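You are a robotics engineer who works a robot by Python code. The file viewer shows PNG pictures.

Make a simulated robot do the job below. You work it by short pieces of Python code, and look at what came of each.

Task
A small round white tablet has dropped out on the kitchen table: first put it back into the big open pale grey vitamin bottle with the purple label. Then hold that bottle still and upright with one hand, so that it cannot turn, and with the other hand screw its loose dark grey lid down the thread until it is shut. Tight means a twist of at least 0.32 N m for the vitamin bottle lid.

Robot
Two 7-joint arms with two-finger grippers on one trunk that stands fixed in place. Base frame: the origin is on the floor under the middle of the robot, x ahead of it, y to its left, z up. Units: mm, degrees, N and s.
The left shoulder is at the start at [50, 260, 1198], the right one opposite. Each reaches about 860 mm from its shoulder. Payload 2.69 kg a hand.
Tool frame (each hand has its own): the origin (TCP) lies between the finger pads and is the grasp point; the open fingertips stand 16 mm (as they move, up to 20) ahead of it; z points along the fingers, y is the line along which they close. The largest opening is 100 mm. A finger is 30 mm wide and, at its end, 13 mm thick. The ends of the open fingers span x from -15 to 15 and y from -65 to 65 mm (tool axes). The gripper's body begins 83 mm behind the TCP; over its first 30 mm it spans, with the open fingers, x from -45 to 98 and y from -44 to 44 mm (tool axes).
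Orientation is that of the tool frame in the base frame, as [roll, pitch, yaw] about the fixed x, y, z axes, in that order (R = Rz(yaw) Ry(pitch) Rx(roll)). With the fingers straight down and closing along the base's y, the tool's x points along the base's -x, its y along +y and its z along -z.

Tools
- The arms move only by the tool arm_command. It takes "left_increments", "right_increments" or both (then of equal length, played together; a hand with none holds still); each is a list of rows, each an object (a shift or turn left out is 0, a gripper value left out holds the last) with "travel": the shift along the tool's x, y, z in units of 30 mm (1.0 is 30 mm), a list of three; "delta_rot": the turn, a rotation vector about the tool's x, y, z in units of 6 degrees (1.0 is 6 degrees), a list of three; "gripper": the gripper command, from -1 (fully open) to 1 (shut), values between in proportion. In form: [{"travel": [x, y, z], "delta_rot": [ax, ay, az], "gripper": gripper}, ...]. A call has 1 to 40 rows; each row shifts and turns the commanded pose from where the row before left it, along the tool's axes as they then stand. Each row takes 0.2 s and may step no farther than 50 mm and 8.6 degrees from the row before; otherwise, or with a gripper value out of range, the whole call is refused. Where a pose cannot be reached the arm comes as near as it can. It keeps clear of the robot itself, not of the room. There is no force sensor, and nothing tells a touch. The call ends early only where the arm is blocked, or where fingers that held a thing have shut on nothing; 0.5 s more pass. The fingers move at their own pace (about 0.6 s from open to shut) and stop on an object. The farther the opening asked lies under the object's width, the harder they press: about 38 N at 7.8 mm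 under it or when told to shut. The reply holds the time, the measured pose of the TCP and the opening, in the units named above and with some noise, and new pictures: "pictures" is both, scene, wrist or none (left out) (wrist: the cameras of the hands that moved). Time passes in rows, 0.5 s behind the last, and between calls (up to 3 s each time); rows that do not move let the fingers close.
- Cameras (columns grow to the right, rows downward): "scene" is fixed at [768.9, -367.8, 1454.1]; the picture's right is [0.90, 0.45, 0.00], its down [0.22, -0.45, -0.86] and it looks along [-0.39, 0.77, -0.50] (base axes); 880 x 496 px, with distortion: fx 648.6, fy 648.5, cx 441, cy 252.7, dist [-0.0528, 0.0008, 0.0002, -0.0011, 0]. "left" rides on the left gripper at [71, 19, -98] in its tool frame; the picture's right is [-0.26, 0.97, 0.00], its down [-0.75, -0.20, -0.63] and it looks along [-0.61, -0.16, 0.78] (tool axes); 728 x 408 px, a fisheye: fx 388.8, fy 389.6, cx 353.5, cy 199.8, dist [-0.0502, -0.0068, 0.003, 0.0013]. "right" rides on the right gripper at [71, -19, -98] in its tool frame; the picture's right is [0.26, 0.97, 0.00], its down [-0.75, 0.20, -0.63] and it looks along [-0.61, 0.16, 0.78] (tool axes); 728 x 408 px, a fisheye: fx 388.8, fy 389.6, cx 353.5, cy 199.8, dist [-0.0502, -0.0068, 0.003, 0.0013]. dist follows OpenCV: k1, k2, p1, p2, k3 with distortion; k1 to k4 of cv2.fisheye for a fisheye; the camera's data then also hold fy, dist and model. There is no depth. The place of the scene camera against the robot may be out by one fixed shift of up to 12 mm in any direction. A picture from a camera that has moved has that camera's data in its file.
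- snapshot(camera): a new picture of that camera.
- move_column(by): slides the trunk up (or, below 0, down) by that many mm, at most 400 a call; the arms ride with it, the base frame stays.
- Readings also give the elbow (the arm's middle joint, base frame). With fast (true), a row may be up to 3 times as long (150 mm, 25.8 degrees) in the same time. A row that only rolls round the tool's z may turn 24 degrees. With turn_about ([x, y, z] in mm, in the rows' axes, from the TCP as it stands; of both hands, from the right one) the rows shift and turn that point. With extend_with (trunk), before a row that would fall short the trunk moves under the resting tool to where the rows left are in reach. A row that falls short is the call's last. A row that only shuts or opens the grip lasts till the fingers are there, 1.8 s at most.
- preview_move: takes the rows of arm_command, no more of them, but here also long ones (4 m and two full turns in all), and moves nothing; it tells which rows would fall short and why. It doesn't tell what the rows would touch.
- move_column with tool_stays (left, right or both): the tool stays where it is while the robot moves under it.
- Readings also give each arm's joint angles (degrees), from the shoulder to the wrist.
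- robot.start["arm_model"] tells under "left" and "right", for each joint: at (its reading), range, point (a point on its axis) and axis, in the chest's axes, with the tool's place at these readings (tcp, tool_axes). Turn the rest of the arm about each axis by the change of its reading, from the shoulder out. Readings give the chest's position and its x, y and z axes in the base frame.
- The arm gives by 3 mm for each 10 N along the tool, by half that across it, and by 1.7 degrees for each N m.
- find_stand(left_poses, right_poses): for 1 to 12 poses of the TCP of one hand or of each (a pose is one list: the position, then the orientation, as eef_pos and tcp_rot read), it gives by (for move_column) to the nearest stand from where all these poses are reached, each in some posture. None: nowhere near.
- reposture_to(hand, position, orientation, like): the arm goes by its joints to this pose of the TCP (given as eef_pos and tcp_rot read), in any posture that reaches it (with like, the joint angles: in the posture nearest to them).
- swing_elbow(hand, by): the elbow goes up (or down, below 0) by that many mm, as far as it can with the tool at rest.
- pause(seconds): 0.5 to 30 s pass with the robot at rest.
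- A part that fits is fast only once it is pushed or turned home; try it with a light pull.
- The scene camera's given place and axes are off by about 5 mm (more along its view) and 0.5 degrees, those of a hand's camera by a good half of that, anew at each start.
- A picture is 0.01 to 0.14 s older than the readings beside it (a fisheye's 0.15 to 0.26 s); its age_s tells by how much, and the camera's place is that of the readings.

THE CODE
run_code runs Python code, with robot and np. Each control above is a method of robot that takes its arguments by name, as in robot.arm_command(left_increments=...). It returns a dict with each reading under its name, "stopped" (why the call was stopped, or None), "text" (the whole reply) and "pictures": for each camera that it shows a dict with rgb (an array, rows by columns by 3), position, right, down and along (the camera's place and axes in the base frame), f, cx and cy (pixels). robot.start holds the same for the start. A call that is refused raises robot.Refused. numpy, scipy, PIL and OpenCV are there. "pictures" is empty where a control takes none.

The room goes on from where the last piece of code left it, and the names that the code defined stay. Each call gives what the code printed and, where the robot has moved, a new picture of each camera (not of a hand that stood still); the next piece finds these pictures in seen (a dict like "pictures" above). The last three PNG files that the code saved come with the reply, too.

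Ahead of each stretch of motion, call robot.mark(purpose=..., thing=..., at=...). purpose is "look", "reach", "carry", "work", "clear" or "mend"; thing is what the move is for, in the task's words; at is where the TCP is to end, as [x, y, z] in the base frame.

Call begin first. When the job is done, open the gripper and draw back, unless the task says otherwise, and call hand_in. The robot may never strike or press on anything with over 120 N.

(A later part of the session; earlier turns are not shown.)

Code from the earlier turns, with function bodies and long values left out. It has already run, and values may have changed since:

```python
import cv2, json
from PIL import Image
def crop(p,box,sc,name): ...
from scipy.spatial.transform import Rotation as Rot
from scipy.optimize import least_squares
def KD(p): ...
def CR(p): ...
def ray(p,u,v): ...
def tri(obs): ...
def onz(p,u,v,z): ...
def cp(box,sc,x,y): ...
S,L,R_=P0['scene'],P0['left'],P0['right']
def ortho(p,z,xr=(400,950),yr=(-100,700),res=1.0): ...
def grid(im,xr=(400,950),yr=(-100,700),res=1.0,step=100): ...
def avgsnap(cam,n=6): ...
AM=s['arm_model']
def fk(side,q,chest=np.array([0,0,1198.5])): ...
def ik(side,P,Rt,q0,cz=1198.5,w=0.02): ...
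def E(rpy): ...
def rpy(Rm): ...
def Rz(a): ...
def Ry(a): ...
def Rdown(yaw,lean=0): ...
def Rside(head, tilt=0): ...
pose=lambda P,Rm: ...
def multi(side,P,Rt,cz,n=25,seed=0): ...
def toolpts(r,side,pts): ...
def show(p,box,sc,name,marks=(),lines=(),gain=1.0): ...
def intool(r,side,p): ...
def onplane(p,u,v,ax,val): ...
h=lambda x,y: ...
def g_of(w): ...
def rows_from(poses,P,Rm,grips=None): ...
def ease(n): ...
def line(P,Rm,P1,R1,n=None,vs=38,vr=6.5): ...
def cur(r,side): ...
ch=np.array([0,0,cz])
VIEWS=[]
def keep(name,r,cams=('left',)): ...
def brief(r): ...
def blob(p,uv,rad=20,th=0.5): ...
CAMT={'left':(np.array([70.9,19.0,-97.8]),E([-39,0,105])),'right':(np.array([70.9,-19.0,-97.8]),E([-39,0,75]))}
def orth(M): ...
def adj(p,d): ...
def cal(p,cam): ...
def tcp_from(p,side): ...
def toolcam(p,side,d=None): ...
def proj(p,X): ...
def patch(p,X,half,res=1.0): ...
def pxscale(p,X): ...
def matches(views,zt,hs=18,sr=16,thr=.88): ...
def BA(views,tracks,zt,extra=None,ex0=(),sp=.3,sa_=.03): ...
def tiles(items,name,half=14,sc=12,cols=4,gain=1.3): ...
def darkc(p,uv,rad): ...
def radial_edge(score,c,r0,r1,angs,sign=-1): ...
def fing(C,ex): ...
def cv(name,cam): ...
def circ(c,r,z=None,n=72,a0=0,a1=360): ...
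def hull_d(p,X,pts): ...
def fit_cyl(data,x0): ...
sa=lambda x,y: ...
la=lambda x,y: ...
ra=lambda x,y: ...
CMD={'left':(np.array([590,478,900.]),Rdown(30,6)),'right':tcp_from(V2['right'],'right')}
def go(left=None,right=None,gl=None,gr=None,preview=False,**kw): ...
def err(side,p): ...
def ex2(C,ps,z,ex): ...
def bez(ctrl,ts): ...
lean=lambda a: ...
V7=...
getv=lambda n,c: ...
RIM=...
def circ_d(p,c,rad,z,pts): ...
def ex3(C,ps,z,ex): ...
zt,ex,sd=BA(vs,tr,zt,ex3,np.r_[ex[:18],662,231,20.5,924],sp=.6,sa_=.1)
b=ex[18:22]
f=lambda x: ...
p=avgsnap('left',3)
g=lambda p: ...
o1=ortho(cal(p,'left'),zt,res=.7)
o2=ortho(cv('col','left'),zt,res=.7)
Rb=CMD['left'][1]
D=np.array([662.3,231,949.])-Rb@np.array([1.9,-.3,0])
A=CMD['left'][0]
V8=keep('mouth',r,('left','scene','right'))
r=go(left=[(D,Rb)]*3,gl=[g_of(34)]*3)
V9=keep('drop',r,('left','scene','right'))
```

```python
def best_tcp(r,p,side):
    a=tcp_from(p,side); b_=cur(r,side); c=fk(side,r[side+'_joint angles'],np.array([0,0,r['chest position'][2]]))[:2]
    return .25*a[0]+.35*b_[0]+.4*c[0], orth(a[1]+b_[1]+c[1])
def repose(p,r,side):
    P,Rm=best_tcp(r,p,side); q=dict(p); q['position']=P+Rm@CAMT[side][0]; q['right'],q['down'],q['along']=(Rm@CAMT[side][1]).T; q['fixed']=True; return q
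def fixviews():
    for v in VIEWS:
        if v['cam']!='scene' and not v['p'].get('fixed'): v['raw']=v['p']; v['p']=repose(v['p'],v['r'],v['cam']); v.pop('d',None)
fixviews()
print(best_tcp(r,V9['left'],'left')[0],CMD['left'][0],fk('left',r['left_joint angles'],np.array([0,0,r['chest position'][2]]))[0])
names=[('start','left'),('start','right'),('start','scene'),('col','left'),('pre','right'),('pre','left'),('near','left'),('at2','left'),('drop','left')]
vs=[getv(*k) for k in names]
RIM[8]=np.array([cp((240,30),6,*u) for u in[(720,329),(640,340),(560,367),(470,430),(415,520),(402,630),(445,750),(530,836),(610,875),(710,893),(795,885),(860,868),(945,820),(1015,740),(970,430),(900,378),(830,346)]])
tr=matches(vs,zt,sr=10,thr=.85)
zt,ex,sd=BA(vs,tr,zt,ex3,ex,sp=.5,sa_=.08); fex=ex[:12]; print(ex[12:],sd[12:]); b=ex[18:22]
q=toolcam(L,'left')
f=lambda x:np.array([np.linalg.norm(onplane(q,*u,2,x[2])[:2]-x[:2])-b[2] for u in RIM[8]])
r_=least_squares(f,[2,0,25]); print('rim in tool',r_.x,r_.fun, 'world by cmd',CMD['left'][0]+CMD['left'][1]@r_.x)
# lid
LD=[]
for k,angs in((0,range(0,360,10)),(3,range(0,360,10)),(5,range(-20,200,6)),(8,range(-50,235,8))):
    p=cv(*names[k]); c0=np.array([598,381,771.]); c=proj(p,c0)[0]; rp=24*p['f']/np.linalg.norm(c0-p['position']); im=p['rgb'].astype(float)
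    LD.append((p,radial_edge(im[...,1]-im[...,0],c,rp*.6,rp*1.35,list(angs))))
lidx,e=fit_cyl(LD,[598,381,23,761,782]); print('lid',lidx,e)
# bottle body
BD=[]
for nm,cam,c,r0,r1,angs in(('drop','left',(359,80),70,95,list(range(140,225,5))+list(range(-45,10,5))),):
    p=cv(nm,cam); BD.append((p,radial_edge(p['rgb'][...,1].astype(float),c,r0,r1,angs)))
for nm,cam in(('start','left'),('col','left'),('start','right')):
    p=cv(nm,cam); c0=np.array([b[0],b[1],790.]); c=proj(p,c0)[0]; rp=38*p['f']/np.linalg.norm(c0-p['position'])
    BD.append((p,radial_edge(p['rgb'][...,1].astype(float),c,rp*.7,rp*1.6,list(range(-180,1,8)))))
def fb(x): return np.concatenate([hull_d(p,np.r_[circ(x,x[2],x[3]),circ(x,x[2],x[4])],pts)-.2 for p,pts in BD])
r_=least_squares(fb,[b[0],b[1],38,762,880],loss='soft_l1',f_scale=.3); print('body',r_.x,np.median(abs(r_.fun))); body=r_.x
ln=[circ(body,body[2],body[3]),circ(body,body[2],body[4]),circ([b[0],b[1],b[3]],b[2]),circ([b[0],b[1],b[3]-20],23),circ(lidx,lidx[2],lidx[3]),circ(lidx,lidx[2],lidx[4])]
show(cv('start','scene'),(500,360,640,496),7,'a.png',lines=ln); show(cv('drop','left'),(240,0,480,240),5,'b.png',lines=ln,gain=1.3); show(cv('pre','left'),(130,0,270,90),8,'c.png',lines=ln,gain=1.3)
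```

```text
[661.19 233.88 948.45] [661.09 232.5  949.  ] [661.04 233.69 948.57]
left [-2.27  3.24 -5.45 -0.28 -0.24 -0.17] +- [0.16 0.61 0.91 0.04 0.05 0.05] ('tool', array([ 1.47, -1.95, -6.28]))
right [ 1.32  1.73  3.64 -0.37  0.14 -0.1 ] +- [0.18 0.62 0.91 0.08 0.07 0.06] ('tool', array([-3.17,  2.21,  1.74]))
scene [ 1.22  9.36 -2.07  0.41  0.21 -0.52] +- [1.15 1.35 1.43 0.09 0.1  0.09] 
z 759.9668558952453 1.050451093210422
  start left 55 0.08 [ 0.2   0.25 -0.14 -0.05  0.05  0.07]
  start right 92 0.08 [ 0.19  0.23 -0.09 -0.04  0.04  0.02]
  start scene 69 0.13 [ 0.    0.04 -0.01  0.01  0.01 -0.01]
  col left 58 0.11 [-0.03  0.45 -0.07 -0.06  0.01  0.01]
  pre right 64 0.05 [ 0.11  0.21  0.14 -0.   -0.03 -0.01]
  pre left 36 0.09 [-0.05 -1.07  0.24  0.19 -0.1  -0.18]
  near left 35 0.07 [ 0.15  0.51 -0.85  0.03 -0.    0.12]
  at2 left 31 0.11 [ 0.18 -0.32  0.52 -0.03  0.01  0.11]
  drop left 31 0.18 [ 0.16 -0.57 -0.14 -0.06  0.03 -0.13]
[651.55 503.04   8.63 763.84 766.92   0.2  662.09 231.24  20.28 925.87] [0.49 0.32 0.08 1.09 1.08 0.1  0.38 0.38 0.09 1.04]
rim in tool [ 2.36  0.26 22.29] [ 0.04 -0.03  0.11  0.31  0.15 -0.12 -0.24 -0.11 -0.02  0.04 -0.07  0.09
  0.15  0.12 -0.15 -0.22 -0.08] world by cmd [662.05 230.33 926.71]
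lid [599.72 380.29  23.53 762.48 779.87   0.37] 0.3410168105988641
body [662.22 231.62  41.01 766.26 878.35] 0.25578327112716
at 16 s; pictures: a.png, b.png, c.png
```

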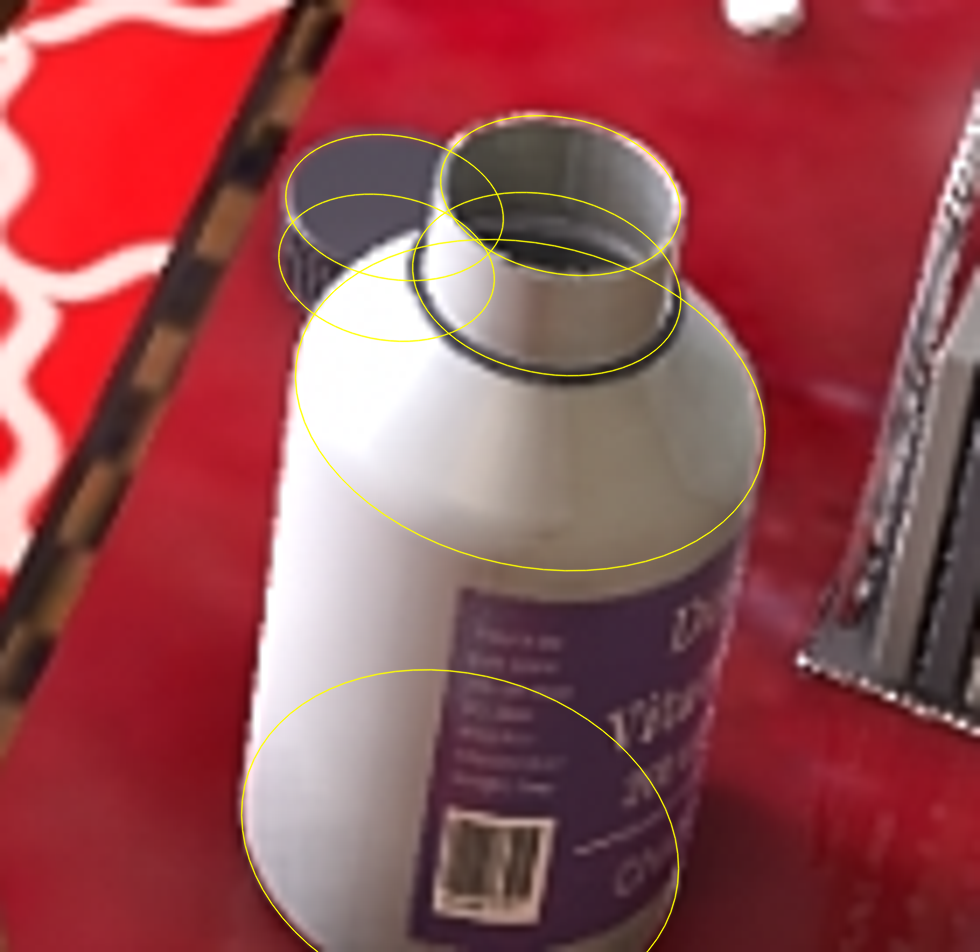

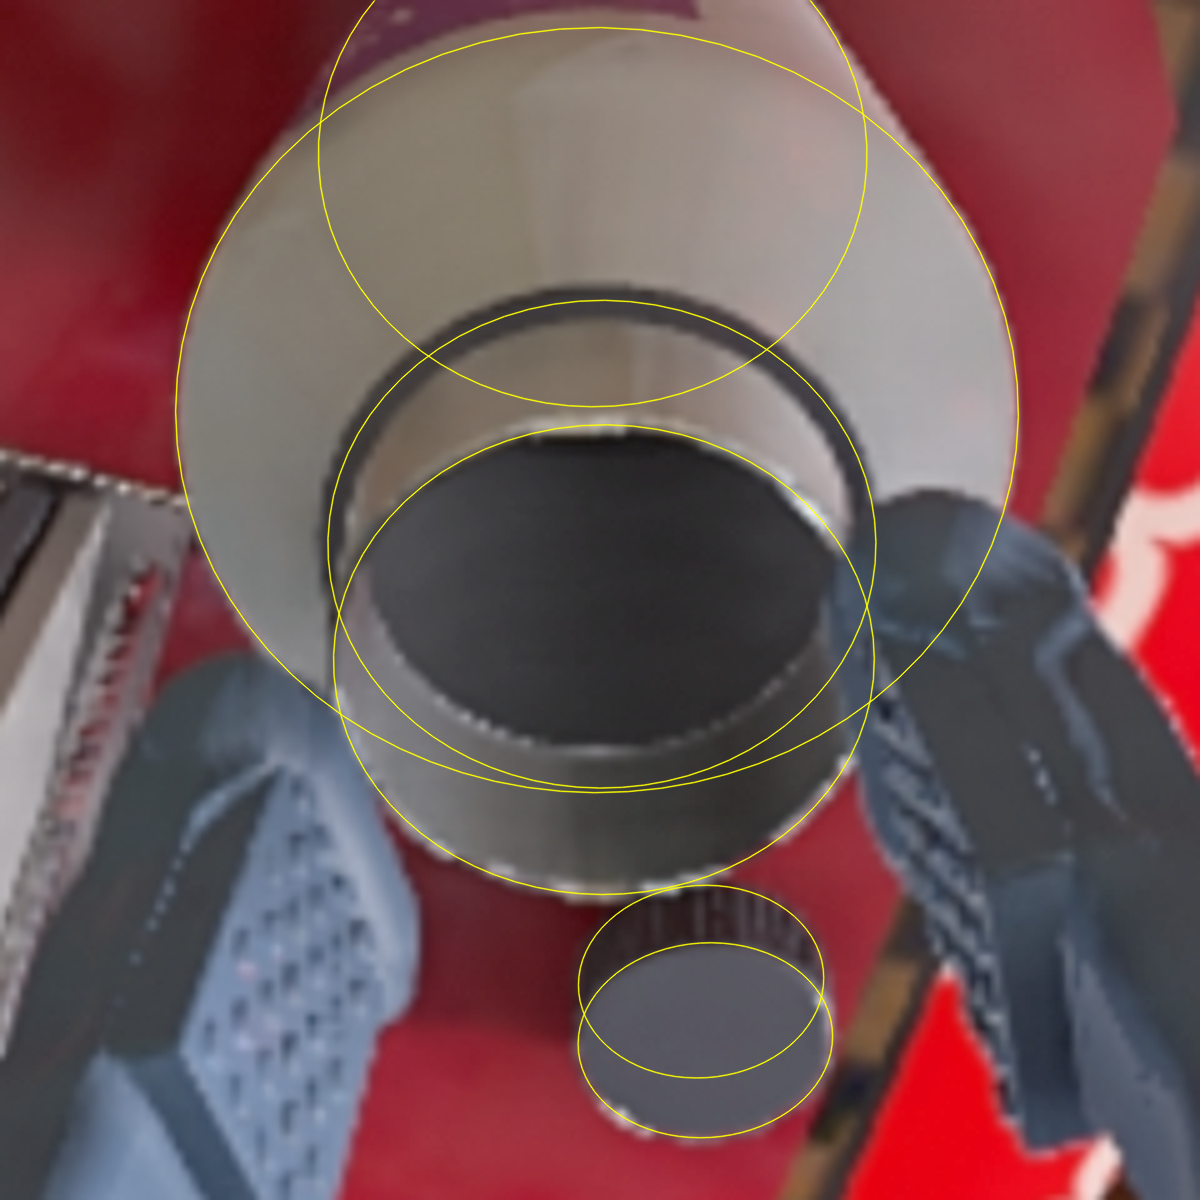

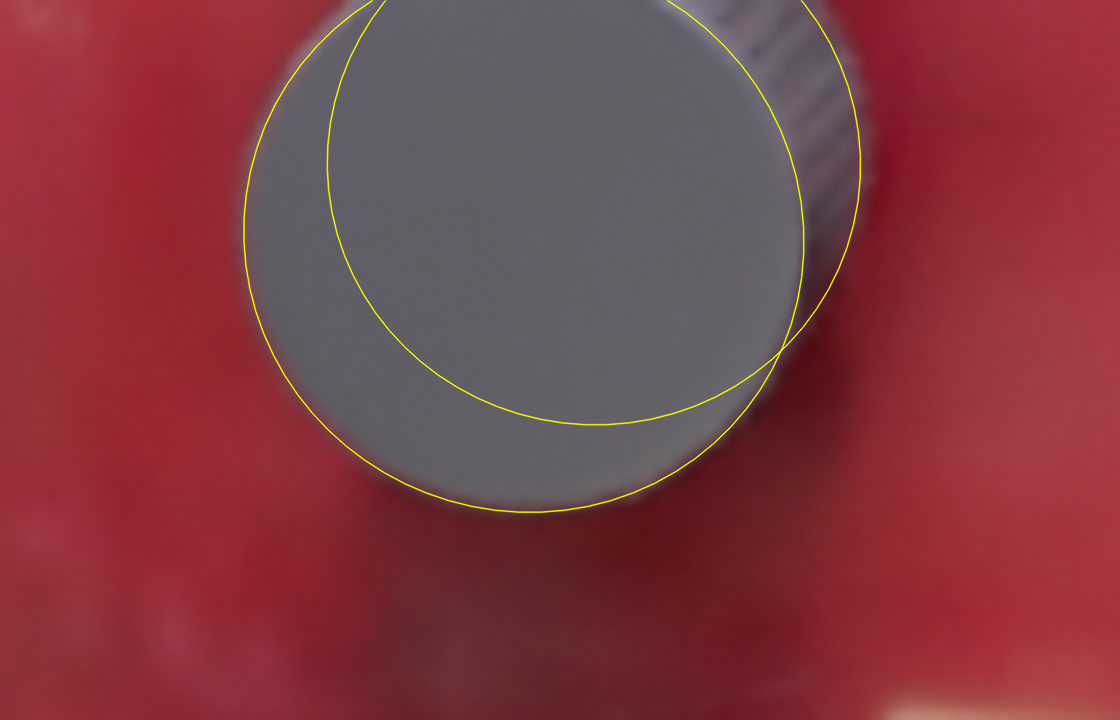

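```python
BOT=np.array([662.1,231.3]); LID=np.array([599.7,380.3])
def handpts(w):
    pts=[]
    for sg in(-1,1):
        for t in np.linspace(0,1,8):
            for x in(-15,0,15):
                for y in(0,15): pts.append([x,sg*((w/2+y)*(1-t)+(25+y*1.3)*t),20-103*t])
    for x in(-45,0,40,70,98):
        for y in(-44,0,44):
            for z in(-83,-113): pts.append([x,y,z])
    for a in range(0,360,45):
        for z in(-150,-205,-250): pts.append([48*np.cos(np.radians(a)),48*np.sin(np.radians(a)),z])
    return np.array(pts,float)
def clear(P,Rm,w):
    X=P+handpts(w)@Rm.T; rr=np.linalg.norm(X[:,:2]-BOT,axis=1)
    db=np.hypot(np.clip(rr-np.interp(X[:,2],[878,905,926],[41,24,21]),0,None),np.clip(X[:,2]-926,0,None)).min()
    dn=np.linalg.norm(np.clip(np.maximum([703,300,0]-X,X-[780,460,890]),0,None),axis=1).min()
    return round(db),round(dn),round(X[:,2].min()-762)
n=21; ts=ease(n)
Lh=np.r_[LID,828.]
lp=bez([D,D+[-2,8,40],[606,370,1010],[LID[0],LID[1]+3,940],Lh],ts)
fr=np.cumsum([0.35,.7]+[1]*(n-4)+[.7,.35]); fr/=fr[-1]
Lps=[(p,Rdown(120+150*f)) for p,f in zip(lp,fr)]
Lw=np.interp(np.arange(n),[0,8,14,n],[34,34,68,68])
HEAD,TILT=38,20
RG=Rdown(HEAD,90-TILT); hd=np.array([np.cos(np.radians(HEAD)),np.sin(np.radians(HEAD)),0])
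G=np.r_[BOT,845.]-3*hd
CMD['right']=(np.array([376.4,15.4,1048.6]),orth(np.array(AM['right']['tool_axes']).T)); Pr,Rr=CMD['right']
rp=bez([Pr,Pr+[70,40,-60],G-RG[:,2]*190,G-RG[:,2]*110,G],ts)
rv=Rot.from_matrix(Rr.T@RG).as_rotvec(); fr2=np.r_[ease(13),np.ones(n-13)]
Rps=[(p,Rr@Rot.from_rotvec(rv*f).as_matrix()) for p,f in zip(rp,fr2)]
for (a,Ra),(c,Rc),w in zip(Lps,Rps,Lw):
    XA=a+handpts(w)@Ra.T; XB=c+handpts(100)@Rc.T
    print(a.round(),clear(a,Ra,w),c.round(),clear(c,Rc,100),np.linalg.norm(XA[:,None]-XB[None],axis=2).min().round())
go(left=Lps,right=Rps,preview=True)
qq=np.array(r['right_joint angles'])
for c,Rc in Rps[::2]:
    qq,e=ik('right',c,Rc,qq,1048.5); print(qq.round(),round(e,1),fk('right',qq,ch)[2][3].round())
# later steps
later=[(np.r_[LID,784.],Rdown(270)),(np.r_[LID,960.],Rdown(290)),(np.r_[BOT,965.],Rdown(318)),(np.r_[BOT,932.],Rdown(318))]+[(np.r_[BOT,928.],Rdown(318-k*80)) for k in range(1,5)]
go(left=Lps+later,right=Rps+[Rps[-1]]*len(later),preview=True)
```

```text
[660. 235. 956.] (10, 62, 174) [ 384.   20. 1042.] (298, 397, 259) 246.0
[658. 241. 962.] (16, 66, 180) [ 392.   25. 1035.] (286, 385, 248) 243.0
[655. 249. 968.] (22, 70, 186) [ 403.   32. 1025.] (274, 372, 236) 235.0
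[651. 259. 974.] (28, 71, 192) [ 415.   40. 1014.] (259, 358, 224) 223.0
[646. 271. 978.] (32, 74, 196) [ 428.   49. 1003.] (244, 342, 210) 213.0
[641. 285. 980.] (34, 79, 198) [442.  59. 990.] (228, 325, 196) 205.0
[635. 299. 980.] (39, 85, 198) [456.  69. 977.] (211, 308, 183) 198.0
[629. 314. 979.] (46, 89, 197) [472.  81. 963.] (194, 289, 170) 193.0
[622. 329. 974.] (57, 90, 192) [488.  94. 949.] (175, 271, 158) 186.0
[617. 343. 966.] (66, 86, 184) [504. 107. 936.] (157, 251, 133) 176.0
[612. 355. 955.] (75, 79, 173) [521. 120. 923.] (138, 231, 110) 165.0
[608. 364. 941.] (81, 71, 159) [538. 133. 911.] (119, 210, 90) 153.0
[605. 371. 926.] (82, 63, 144) [555. 147. 900.] (92, 189, 74) 141.0
[603. 375. 910.] (74, 58, 128) [572. 160. 889.] (70, 167, 64) 128.0
[601. 378. 895.] (68, 54, 113) [588. 173. 880.] (49, 146, 55) 115.0
[601. 380. 881.] (72, 53, 99) [603. 185. 872.] (31, 127, 46) 104.0
[600. 380. 867.] (77, 52, 85) [618. 197. 865.] (19, 109, 39) 94.0
[600. 381. 855.] (79, 52, 73) [631. 207. 858.] (11, 93, 33) 86.0
[600. 381. 844.] (81, 53, 62) [642. 216. 853.] (8, 78, 27) 80.0
[600. 380. 835.] (82, 54, 53) [652. 223. 849.] (5, 67, 23) 75.0
[600. 380. 828.] (82, 54, 46) [660. 229. 845.] (2, 58, 19) 70.0
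PREVIEW right hand would fall short: row 13 (row 13: joint 5 at its end (1 is at the shoulder); short by 8.0 mm and 1.0 degrees; another posture of the arm reaches the last pose; with extend_with the robot looks for a place from which the rows are in reach)
[123.  11. -92.  95. -60.  90. -97.] 0.0 [ 325. -301. 1228.]
[123.  11. -93.  99. -69.  83. -98.] 0.0 [ 327. -304. 1224.]
[121.  12. -96. 105. -84.  73. -97.] 0.0 [ 331. -307. 1217.]
[ 118.   11. -101.  110. -104.   64.  -93.] 0.0 [ 340. -306. 1200.]
[ 112.   10. -105.  110. -129.   58.  -87.] 0.0 [ 357. -300. 1164.]
[ 103.    9. -108.  106. -151.   54.  -83.] 0.0 [ 372. -290. 1118.]
[  96.    5. -109.   96. -164.   48.  -83.] 5.7 [ 379. -273. 1077.]
[  94.   -0. -111.   84. -164.   42.  -83.] 6.5 [ 379. -239. 1066.]
[  92.   -6. -113.   72. -164.   36.  -82.] 4.9 [ 376. -206. 1052.]
[  89.  -11. -114.   61. -164.   30.  -82.] 1.8 [ 370. -177. 1037.]
[  87.  -16. -115.   51. -163.   25.  -84.] 0.0 [ 362. -153. 1024.]
PREVIEW right hand would fall short: row 13, 14, 15, 16, 17, 18, 19 (row 13: joint 5 at its end (1 is at the shoulder); short by 8.0 mm and 1.0 degrees; another posture of the arm reaches the last pose; with extend_with the robot looks for a place from which the rows are in reach)
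at 16 s; pictures: scene
```

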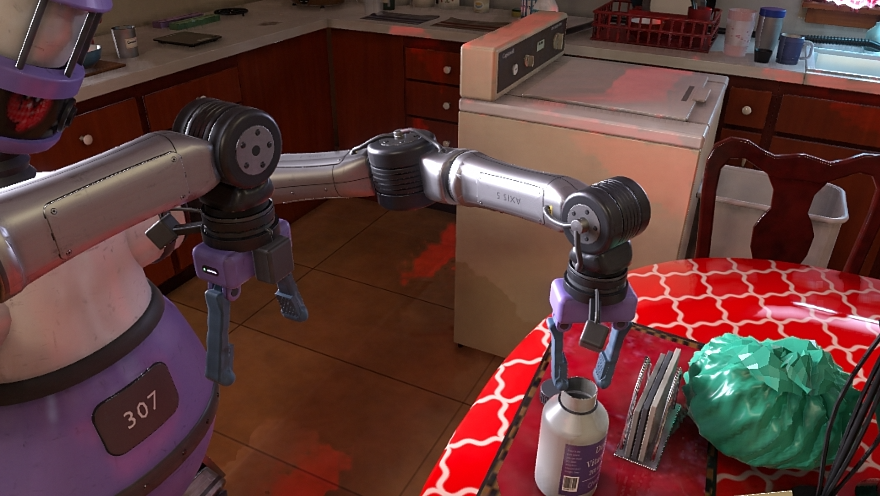

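```python
def rpath(HEAD,TILT,z=845,m=15):
    RG=Rdown(HEAD,90-TILT); hd=np.array([np.cos(np.radians(HEAD)),np.sin(np.radians(HEAD)),0]); G=np.r_[BOT,z]-3*hd
    rp=bez([Pr,Pr+[70,40,-60],G-RG[:,2]*190,G-RG[:,2]*110,G],ts)
    rv=Rot.from_matrix(Rr.T@RG).as_rotvec(); fr2=np.r_[ease(m),np.ones(n-m)]
    return [(p,Rr@Rot.from_rotvec(rv*f).as_matrix()) for p,f in zip(rp,fr2)]
for HEAD,TILT in((32,20),(35,20),(35,22),(38,24),(43,20),(48,20)):
    Rps=rpath(HEAD,TILT); print(HEAD,TILT)
    go(left=Lps+later,right=Rps+[Rps[-1]]*len(later),preview=True)
    qq=np.array(r['right_joint angles'])
    for c,Rc in Rps: qq,e=ik('right',c,Rc,qq,1048.5)
    print(qq.round())
```

```text
32 20
PREVIEW every row is in reach
[  89.  -19. -120.   50. -160.   31.  -79.]
35 20
PREVIEW every row is in reach
[  96.  -23. -134.   51. -160.   25.  -62.]
35 22
PREVIEW every row is in reach
[  89.  -18. -117.   50. -156.   28.  -86.]
38 24
PREVIEW every row is in reach
[  89.  -17. -116.   50. -150.   24.  -95.]
43 20
PREVIEW every row is in reach
[  74.  -11.  -89.   51. -159.   23. -122.]
48 20
PREVIEW every row is in reach
[  83.  -12. -108.   49. -157.   13. -103.]
at 16 s; pictures: scene
```

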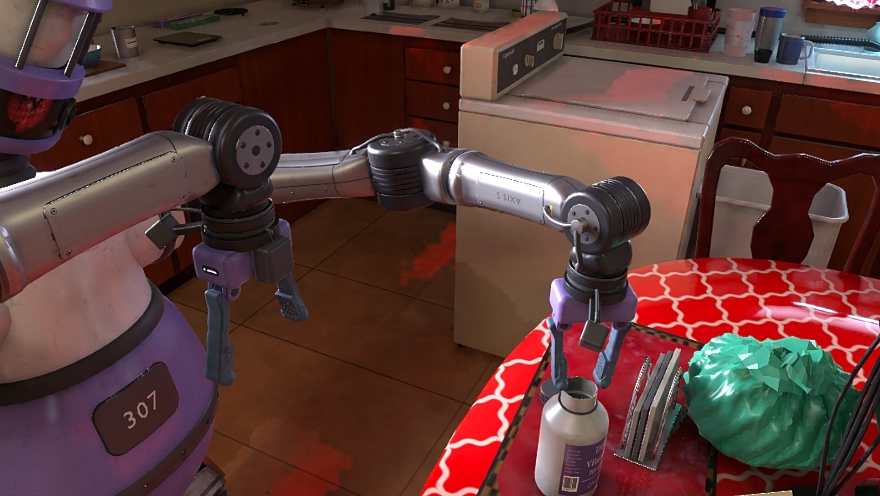

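```python
HEAD,TILT=35,22
Rps=rpath(HEAD,TILT,z=841); G,RG=Rps[-1]
robot.mark(purpose='reach',thing='vitamin bottle (right hand) and its lid (left hand)',at=[float(x) for x in G])
r=go(left=Lps+[Lps[-1]]*3,right=Rps+[Rps[-1]]*3,gl=[g_of(w) for w in Lw]+[None]*3)
if r:
    V10=keep('hover',r,('left','scene','right')); fixviews()
    for sd_ in('left','right'): print(sd_,best_tcp(r,V10[sd_],sd_)[0],CMD[sd_][0])
    show(cv('hover','left'),(200,0,520,260),4,'a.png',lines=ln,gain=1.3); show(cv('hover','right'),(0,0,728,408),2,'b.png',lines=ln,gain=1.2); show(cal(V10['scene'],'scene'),(400,260,700,496),4,'c.png',gain=1.2)
```

```text
stopped None | time 20.8 | left_eef_pos [600.7, 381.3, 827.8] | left_tcp_rot [-179.9, -0.1, 89.8] | left_grip_width 67.5 | left_joint angles [92.4, 45.1, -97.4, 67.1, -86.3, 85.6, 111.5] | left_elbow [296.0, 482.3, 1055.0] | right_eef_pos [660.5, 228.6, 842.4] | right_tcp_rot [-179.9, 68.2, -144.9] | right_grip_width 99.8 | right_joint angles [88.6, -17.9, -118.5, 49.8, -156.7, 27.4, -84.1] | right_elbow [358.2, -144.0, 1033.7] | left joints allow a turn about the tool's z of [280.0, -60.0] | right joints allow a turn about the tool's z of [290.0, -110.0] | trunk travel left (down, up) [-106.0, 216.0] | chest position [1.0, 0.5, 1049.0] | 
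left [600.24 381.01 827.95] [599.7 380.3 828. ]
right [659.91 228.62 842.06] [659.64 229.58 841.  ]
at 21 s; pictures: scene, right, left, a.png, b.png, c.png
```

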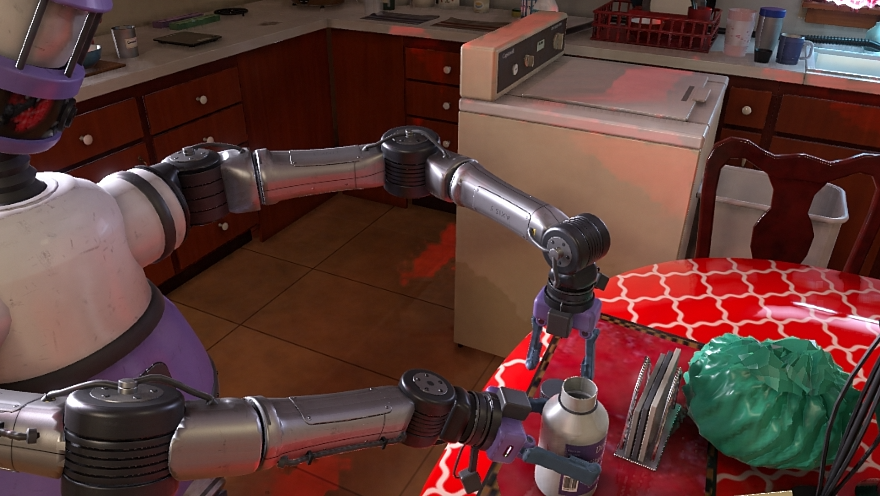

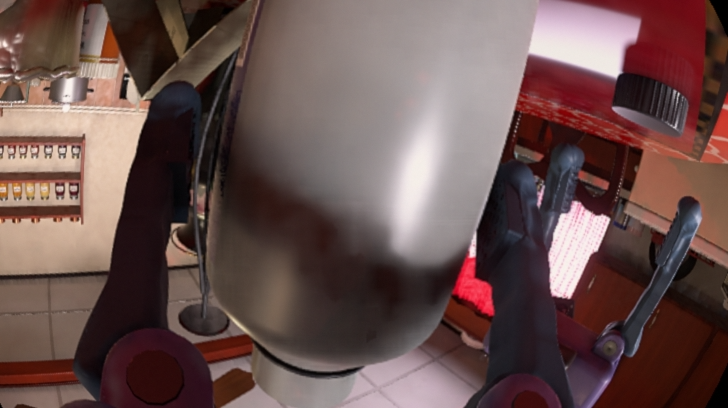

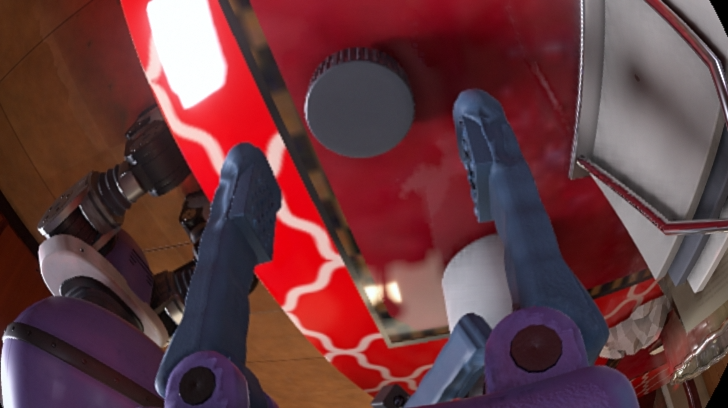

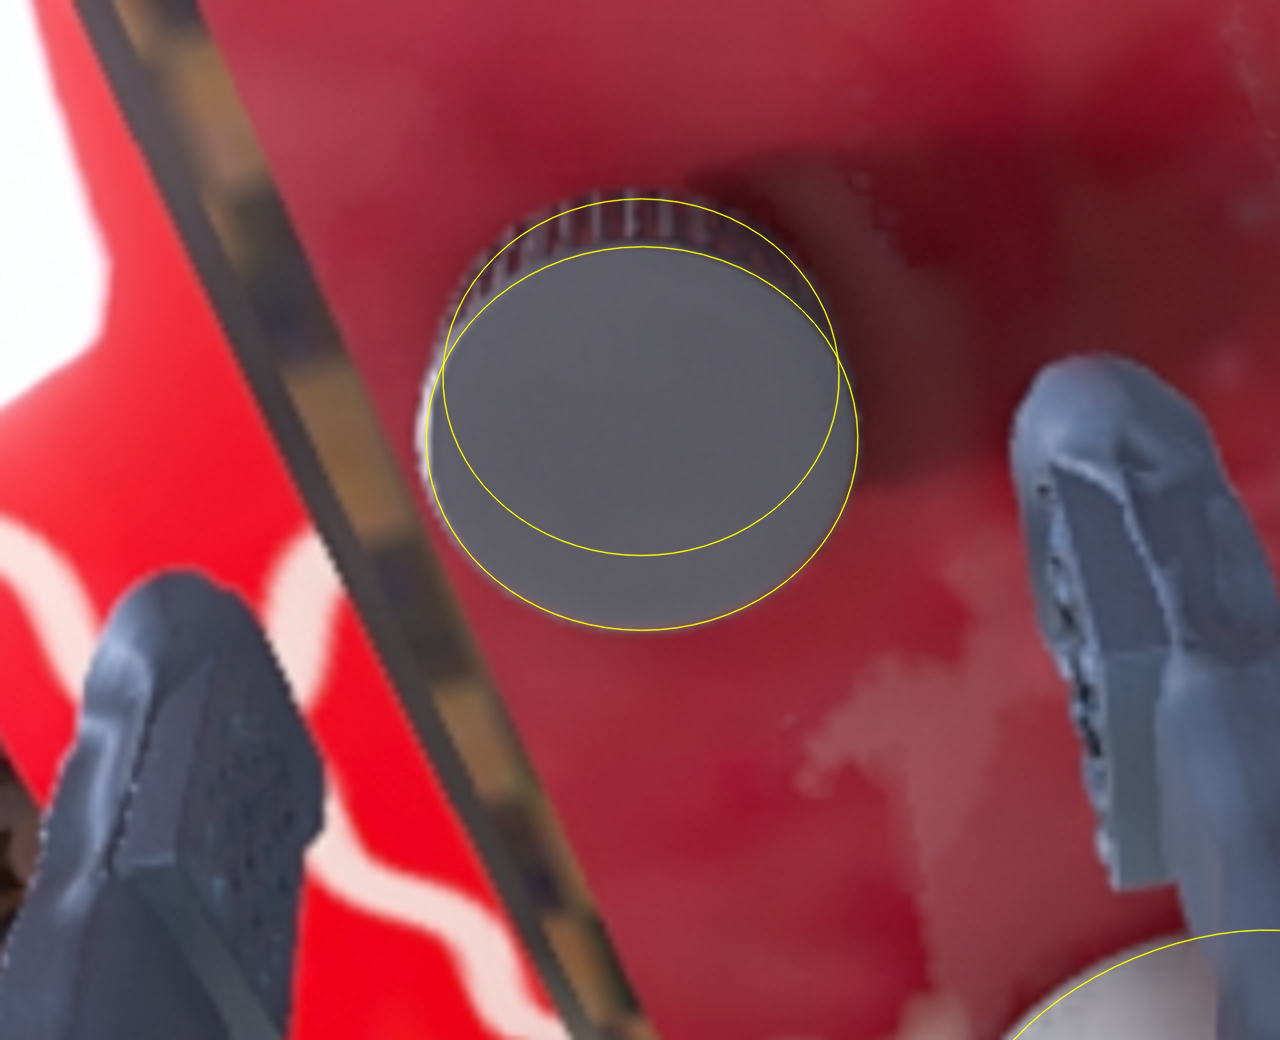

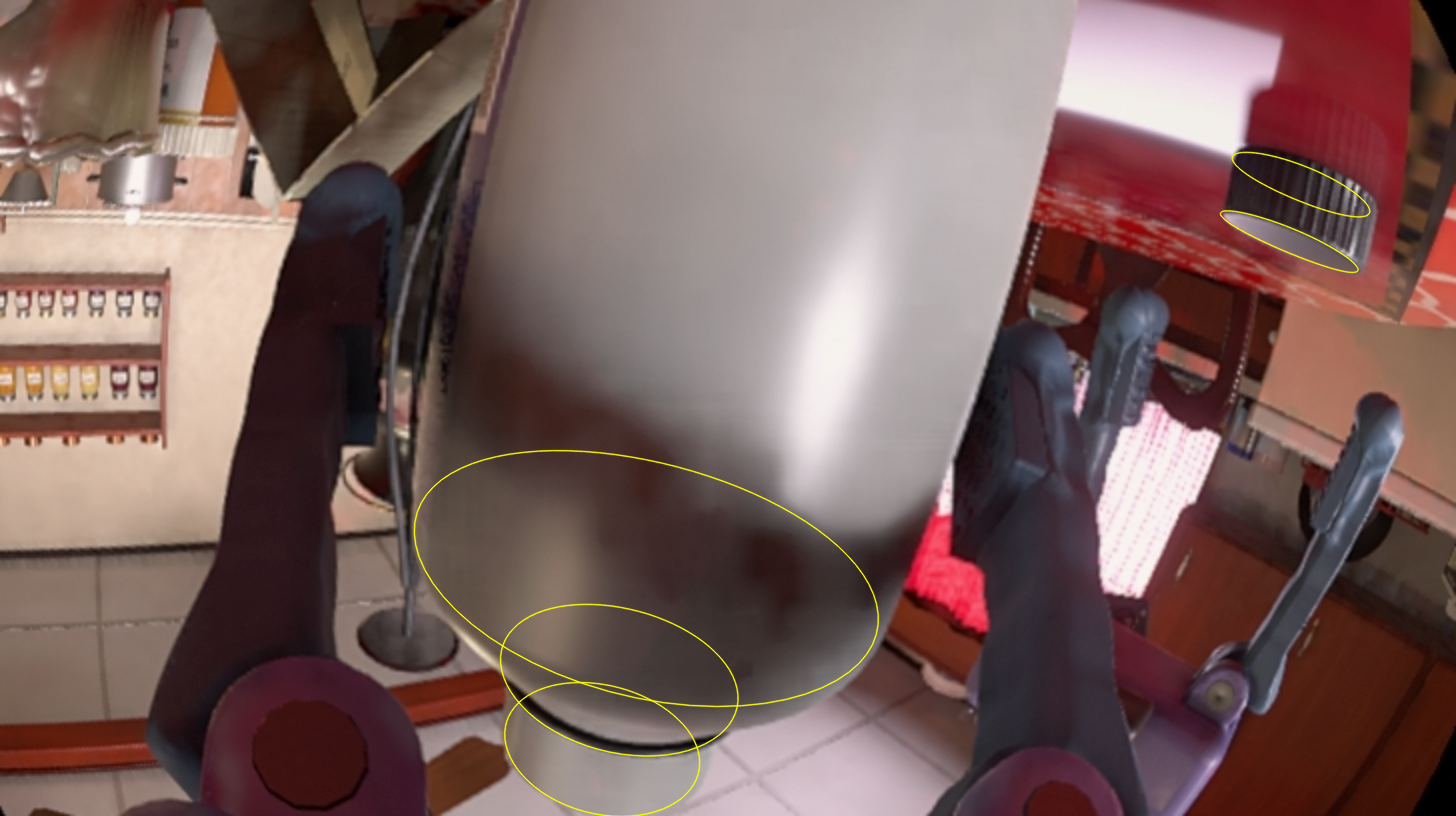

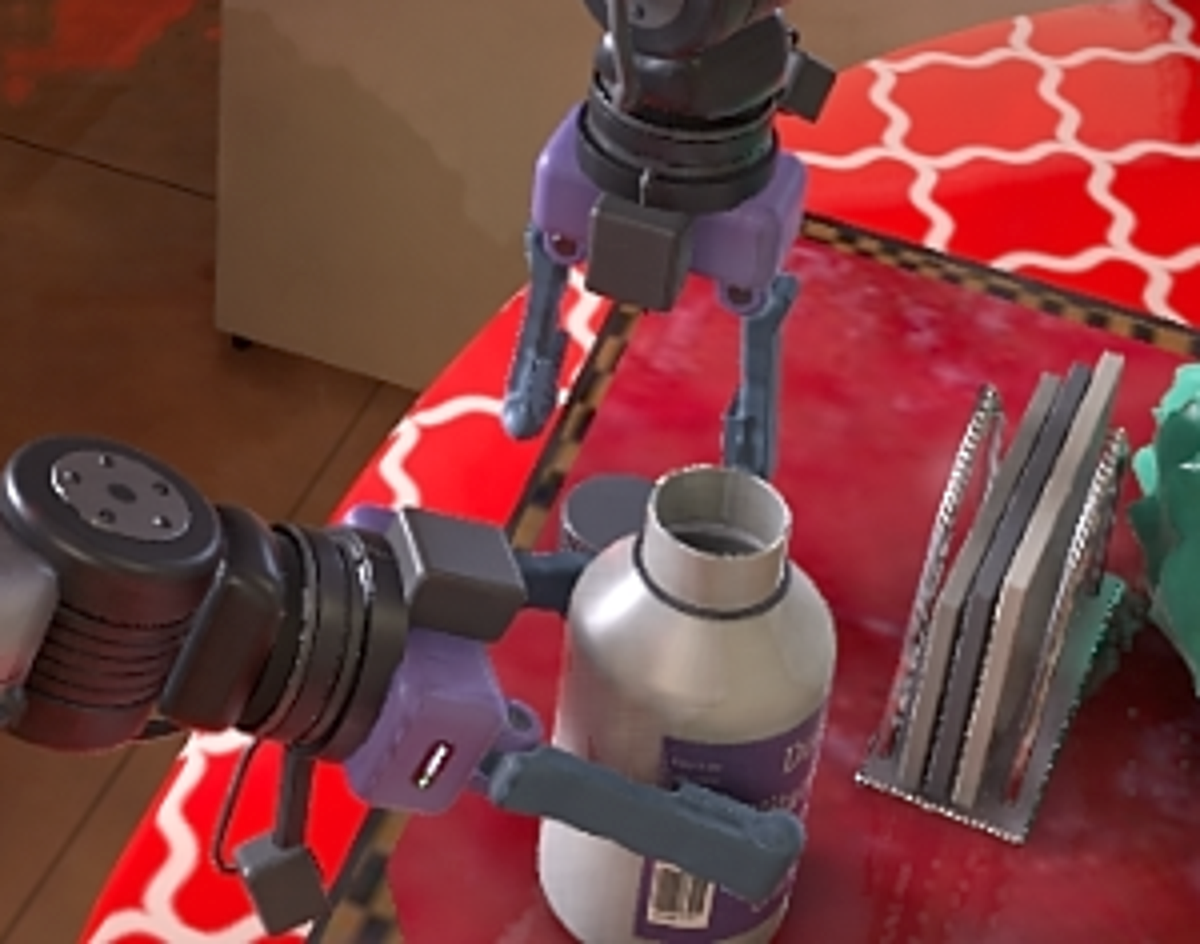

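```python
p=cv('hover','left'); im=p['rgb'].astype(float)
eh=radial_edge(im[...,1]/(im[...,0]+5),(359,103),42,66,list(range(0,360,5)))
lid2,e=fit_cyl(LD+[(p,eh)],list(lidx[:5])); print(lid2,e)
q=toolcam(L,'left')
def fit_tool(pts,rad,hh,x0):
    r_=least_squares(lambda x:hull_d(q,np.r_[circ(x,rad,x[2]),circ(x,rad,x[2]+hh)],pts)-.2,x0,loss='soft_l1',f_scale=.3); return r_.x,np.median(abs(r_.fun))
x,e=fit_tool(eh,lid2[2],lid2[4]-lid2[3],[0,0,48]); print(x,e,CMD['left'][0]+CMD['left'][1]@x)
# bottle axis in the right hand's frame from its two outline edges
pr=cv('hover','right')
def side_d(p,uv,c):
    o,d=ray(p,*uv); nrm=np.array([-d[1],d[0]]); nrm/=np.linalg.norm(nrm); return (o[:2]-c)@nrm
print([round(side_d(pr,h(*u),BOT),1) for u in((1075,5),(1036,200),(975,400),(915,560),(505,10),(452,250),(418,450))])
print(RG.T@(np.r_[BOT,841]-best_tcp(r,V10['right'],'right')[0]))
```

```text
[599.39 380.32  23.69 764.57 779.18   0.64] 0.38203621246498887
[-0.35 -0.74 47.69] 0.6744252850402426 [598.96 379.95 780.31]
[np.float64(42.0), np.float64(42.7), np.float64(42.5), np.float64(42.3), np.float64(-41.1), np.float64(-40.7), np.float64(-41.3)]
[-0.27  0.94  3.49]
at 21 s; pictures: none, as the robot has not moved
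```

```python
A,RL=CMD['left']; B=np.array([599.1,380.0,783.5])
robot.mark(purpose='reach',thing='lid (left hand), vitamin bottle held by the right',at=[float(x) for x in B])
G2=G+RG[:,1]*0.8
lps=[(A+(B-A)*t,RL) for t in(.25,.6,.87,1,1,1,1,1,1)]
gl=[None,None,None,g_of(62),g_of(55),g_of(49),g_of(43),g_of(34),None]
gr=[g_of(96),g_of(92),g_of(88),g_of(84),g_of(79),g_of(70),None,None,None]
r=go(left=lps,right=[(G2,RG)]*9,gl=gl,gr=gr)
V11=keep('grip',r,('left','scene','right')); fixviews()
for sd_ in('left','right'): print(sd_,best_tcp(r,V11[sd_],sd_)[0],CMD[sd_][0])
show(cv('grip','left'),(200,40,520,300),4,'a.png',lines=ln,gain=1.3); show(cv('grip','right'),(0,0,728,408),2,'b.png',lines=ln,gain=1.2); show(cal(V11['scene'],'scene'),(500,350,660,496),7,'c.png',gain=1.2,lines=ln[:4])
```

```text
stopped None | time 23.5 | left_eef_pos [599.8, 380.7, 782.9] | left_tcp_rot [-179.8, -0.1, 89.7] | left_grip_width 47.5 | left_joint angles [88.2, 44.6, -98.0, 66.4, -87.4, 81.2, 111.3] | left_elbow [297.6, 481.8, 1039.9] | right_eef_pos [660.2, 231.1, 841.4] | right_tcp_rot [-179.7, 68.2, -144.7] | right_grip_width 83.2 | right_joint angles [88.6, -18.1, -118.5, 49.6, -156.6, 27.5, -84.2] | right_elbow [358.4, -141.4, 1029.7] | left joints allow a turn about the tool's z of [280.0, -60.0] | right joints allow a turn about the tool's z of [290.0, -110.0] | trunk travel left (down, up) [-106.0, 216.0] | chest position [1.0, 0.5, 1049.0] | 
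left [599.38 379.92 783.64] [599.1 380.  783.5]
right [659.49 230.35 841.98] [659.18 230.23 841.  ]
at 24 s; pictures: scene, right, left, a.png, b.png, c.png
```

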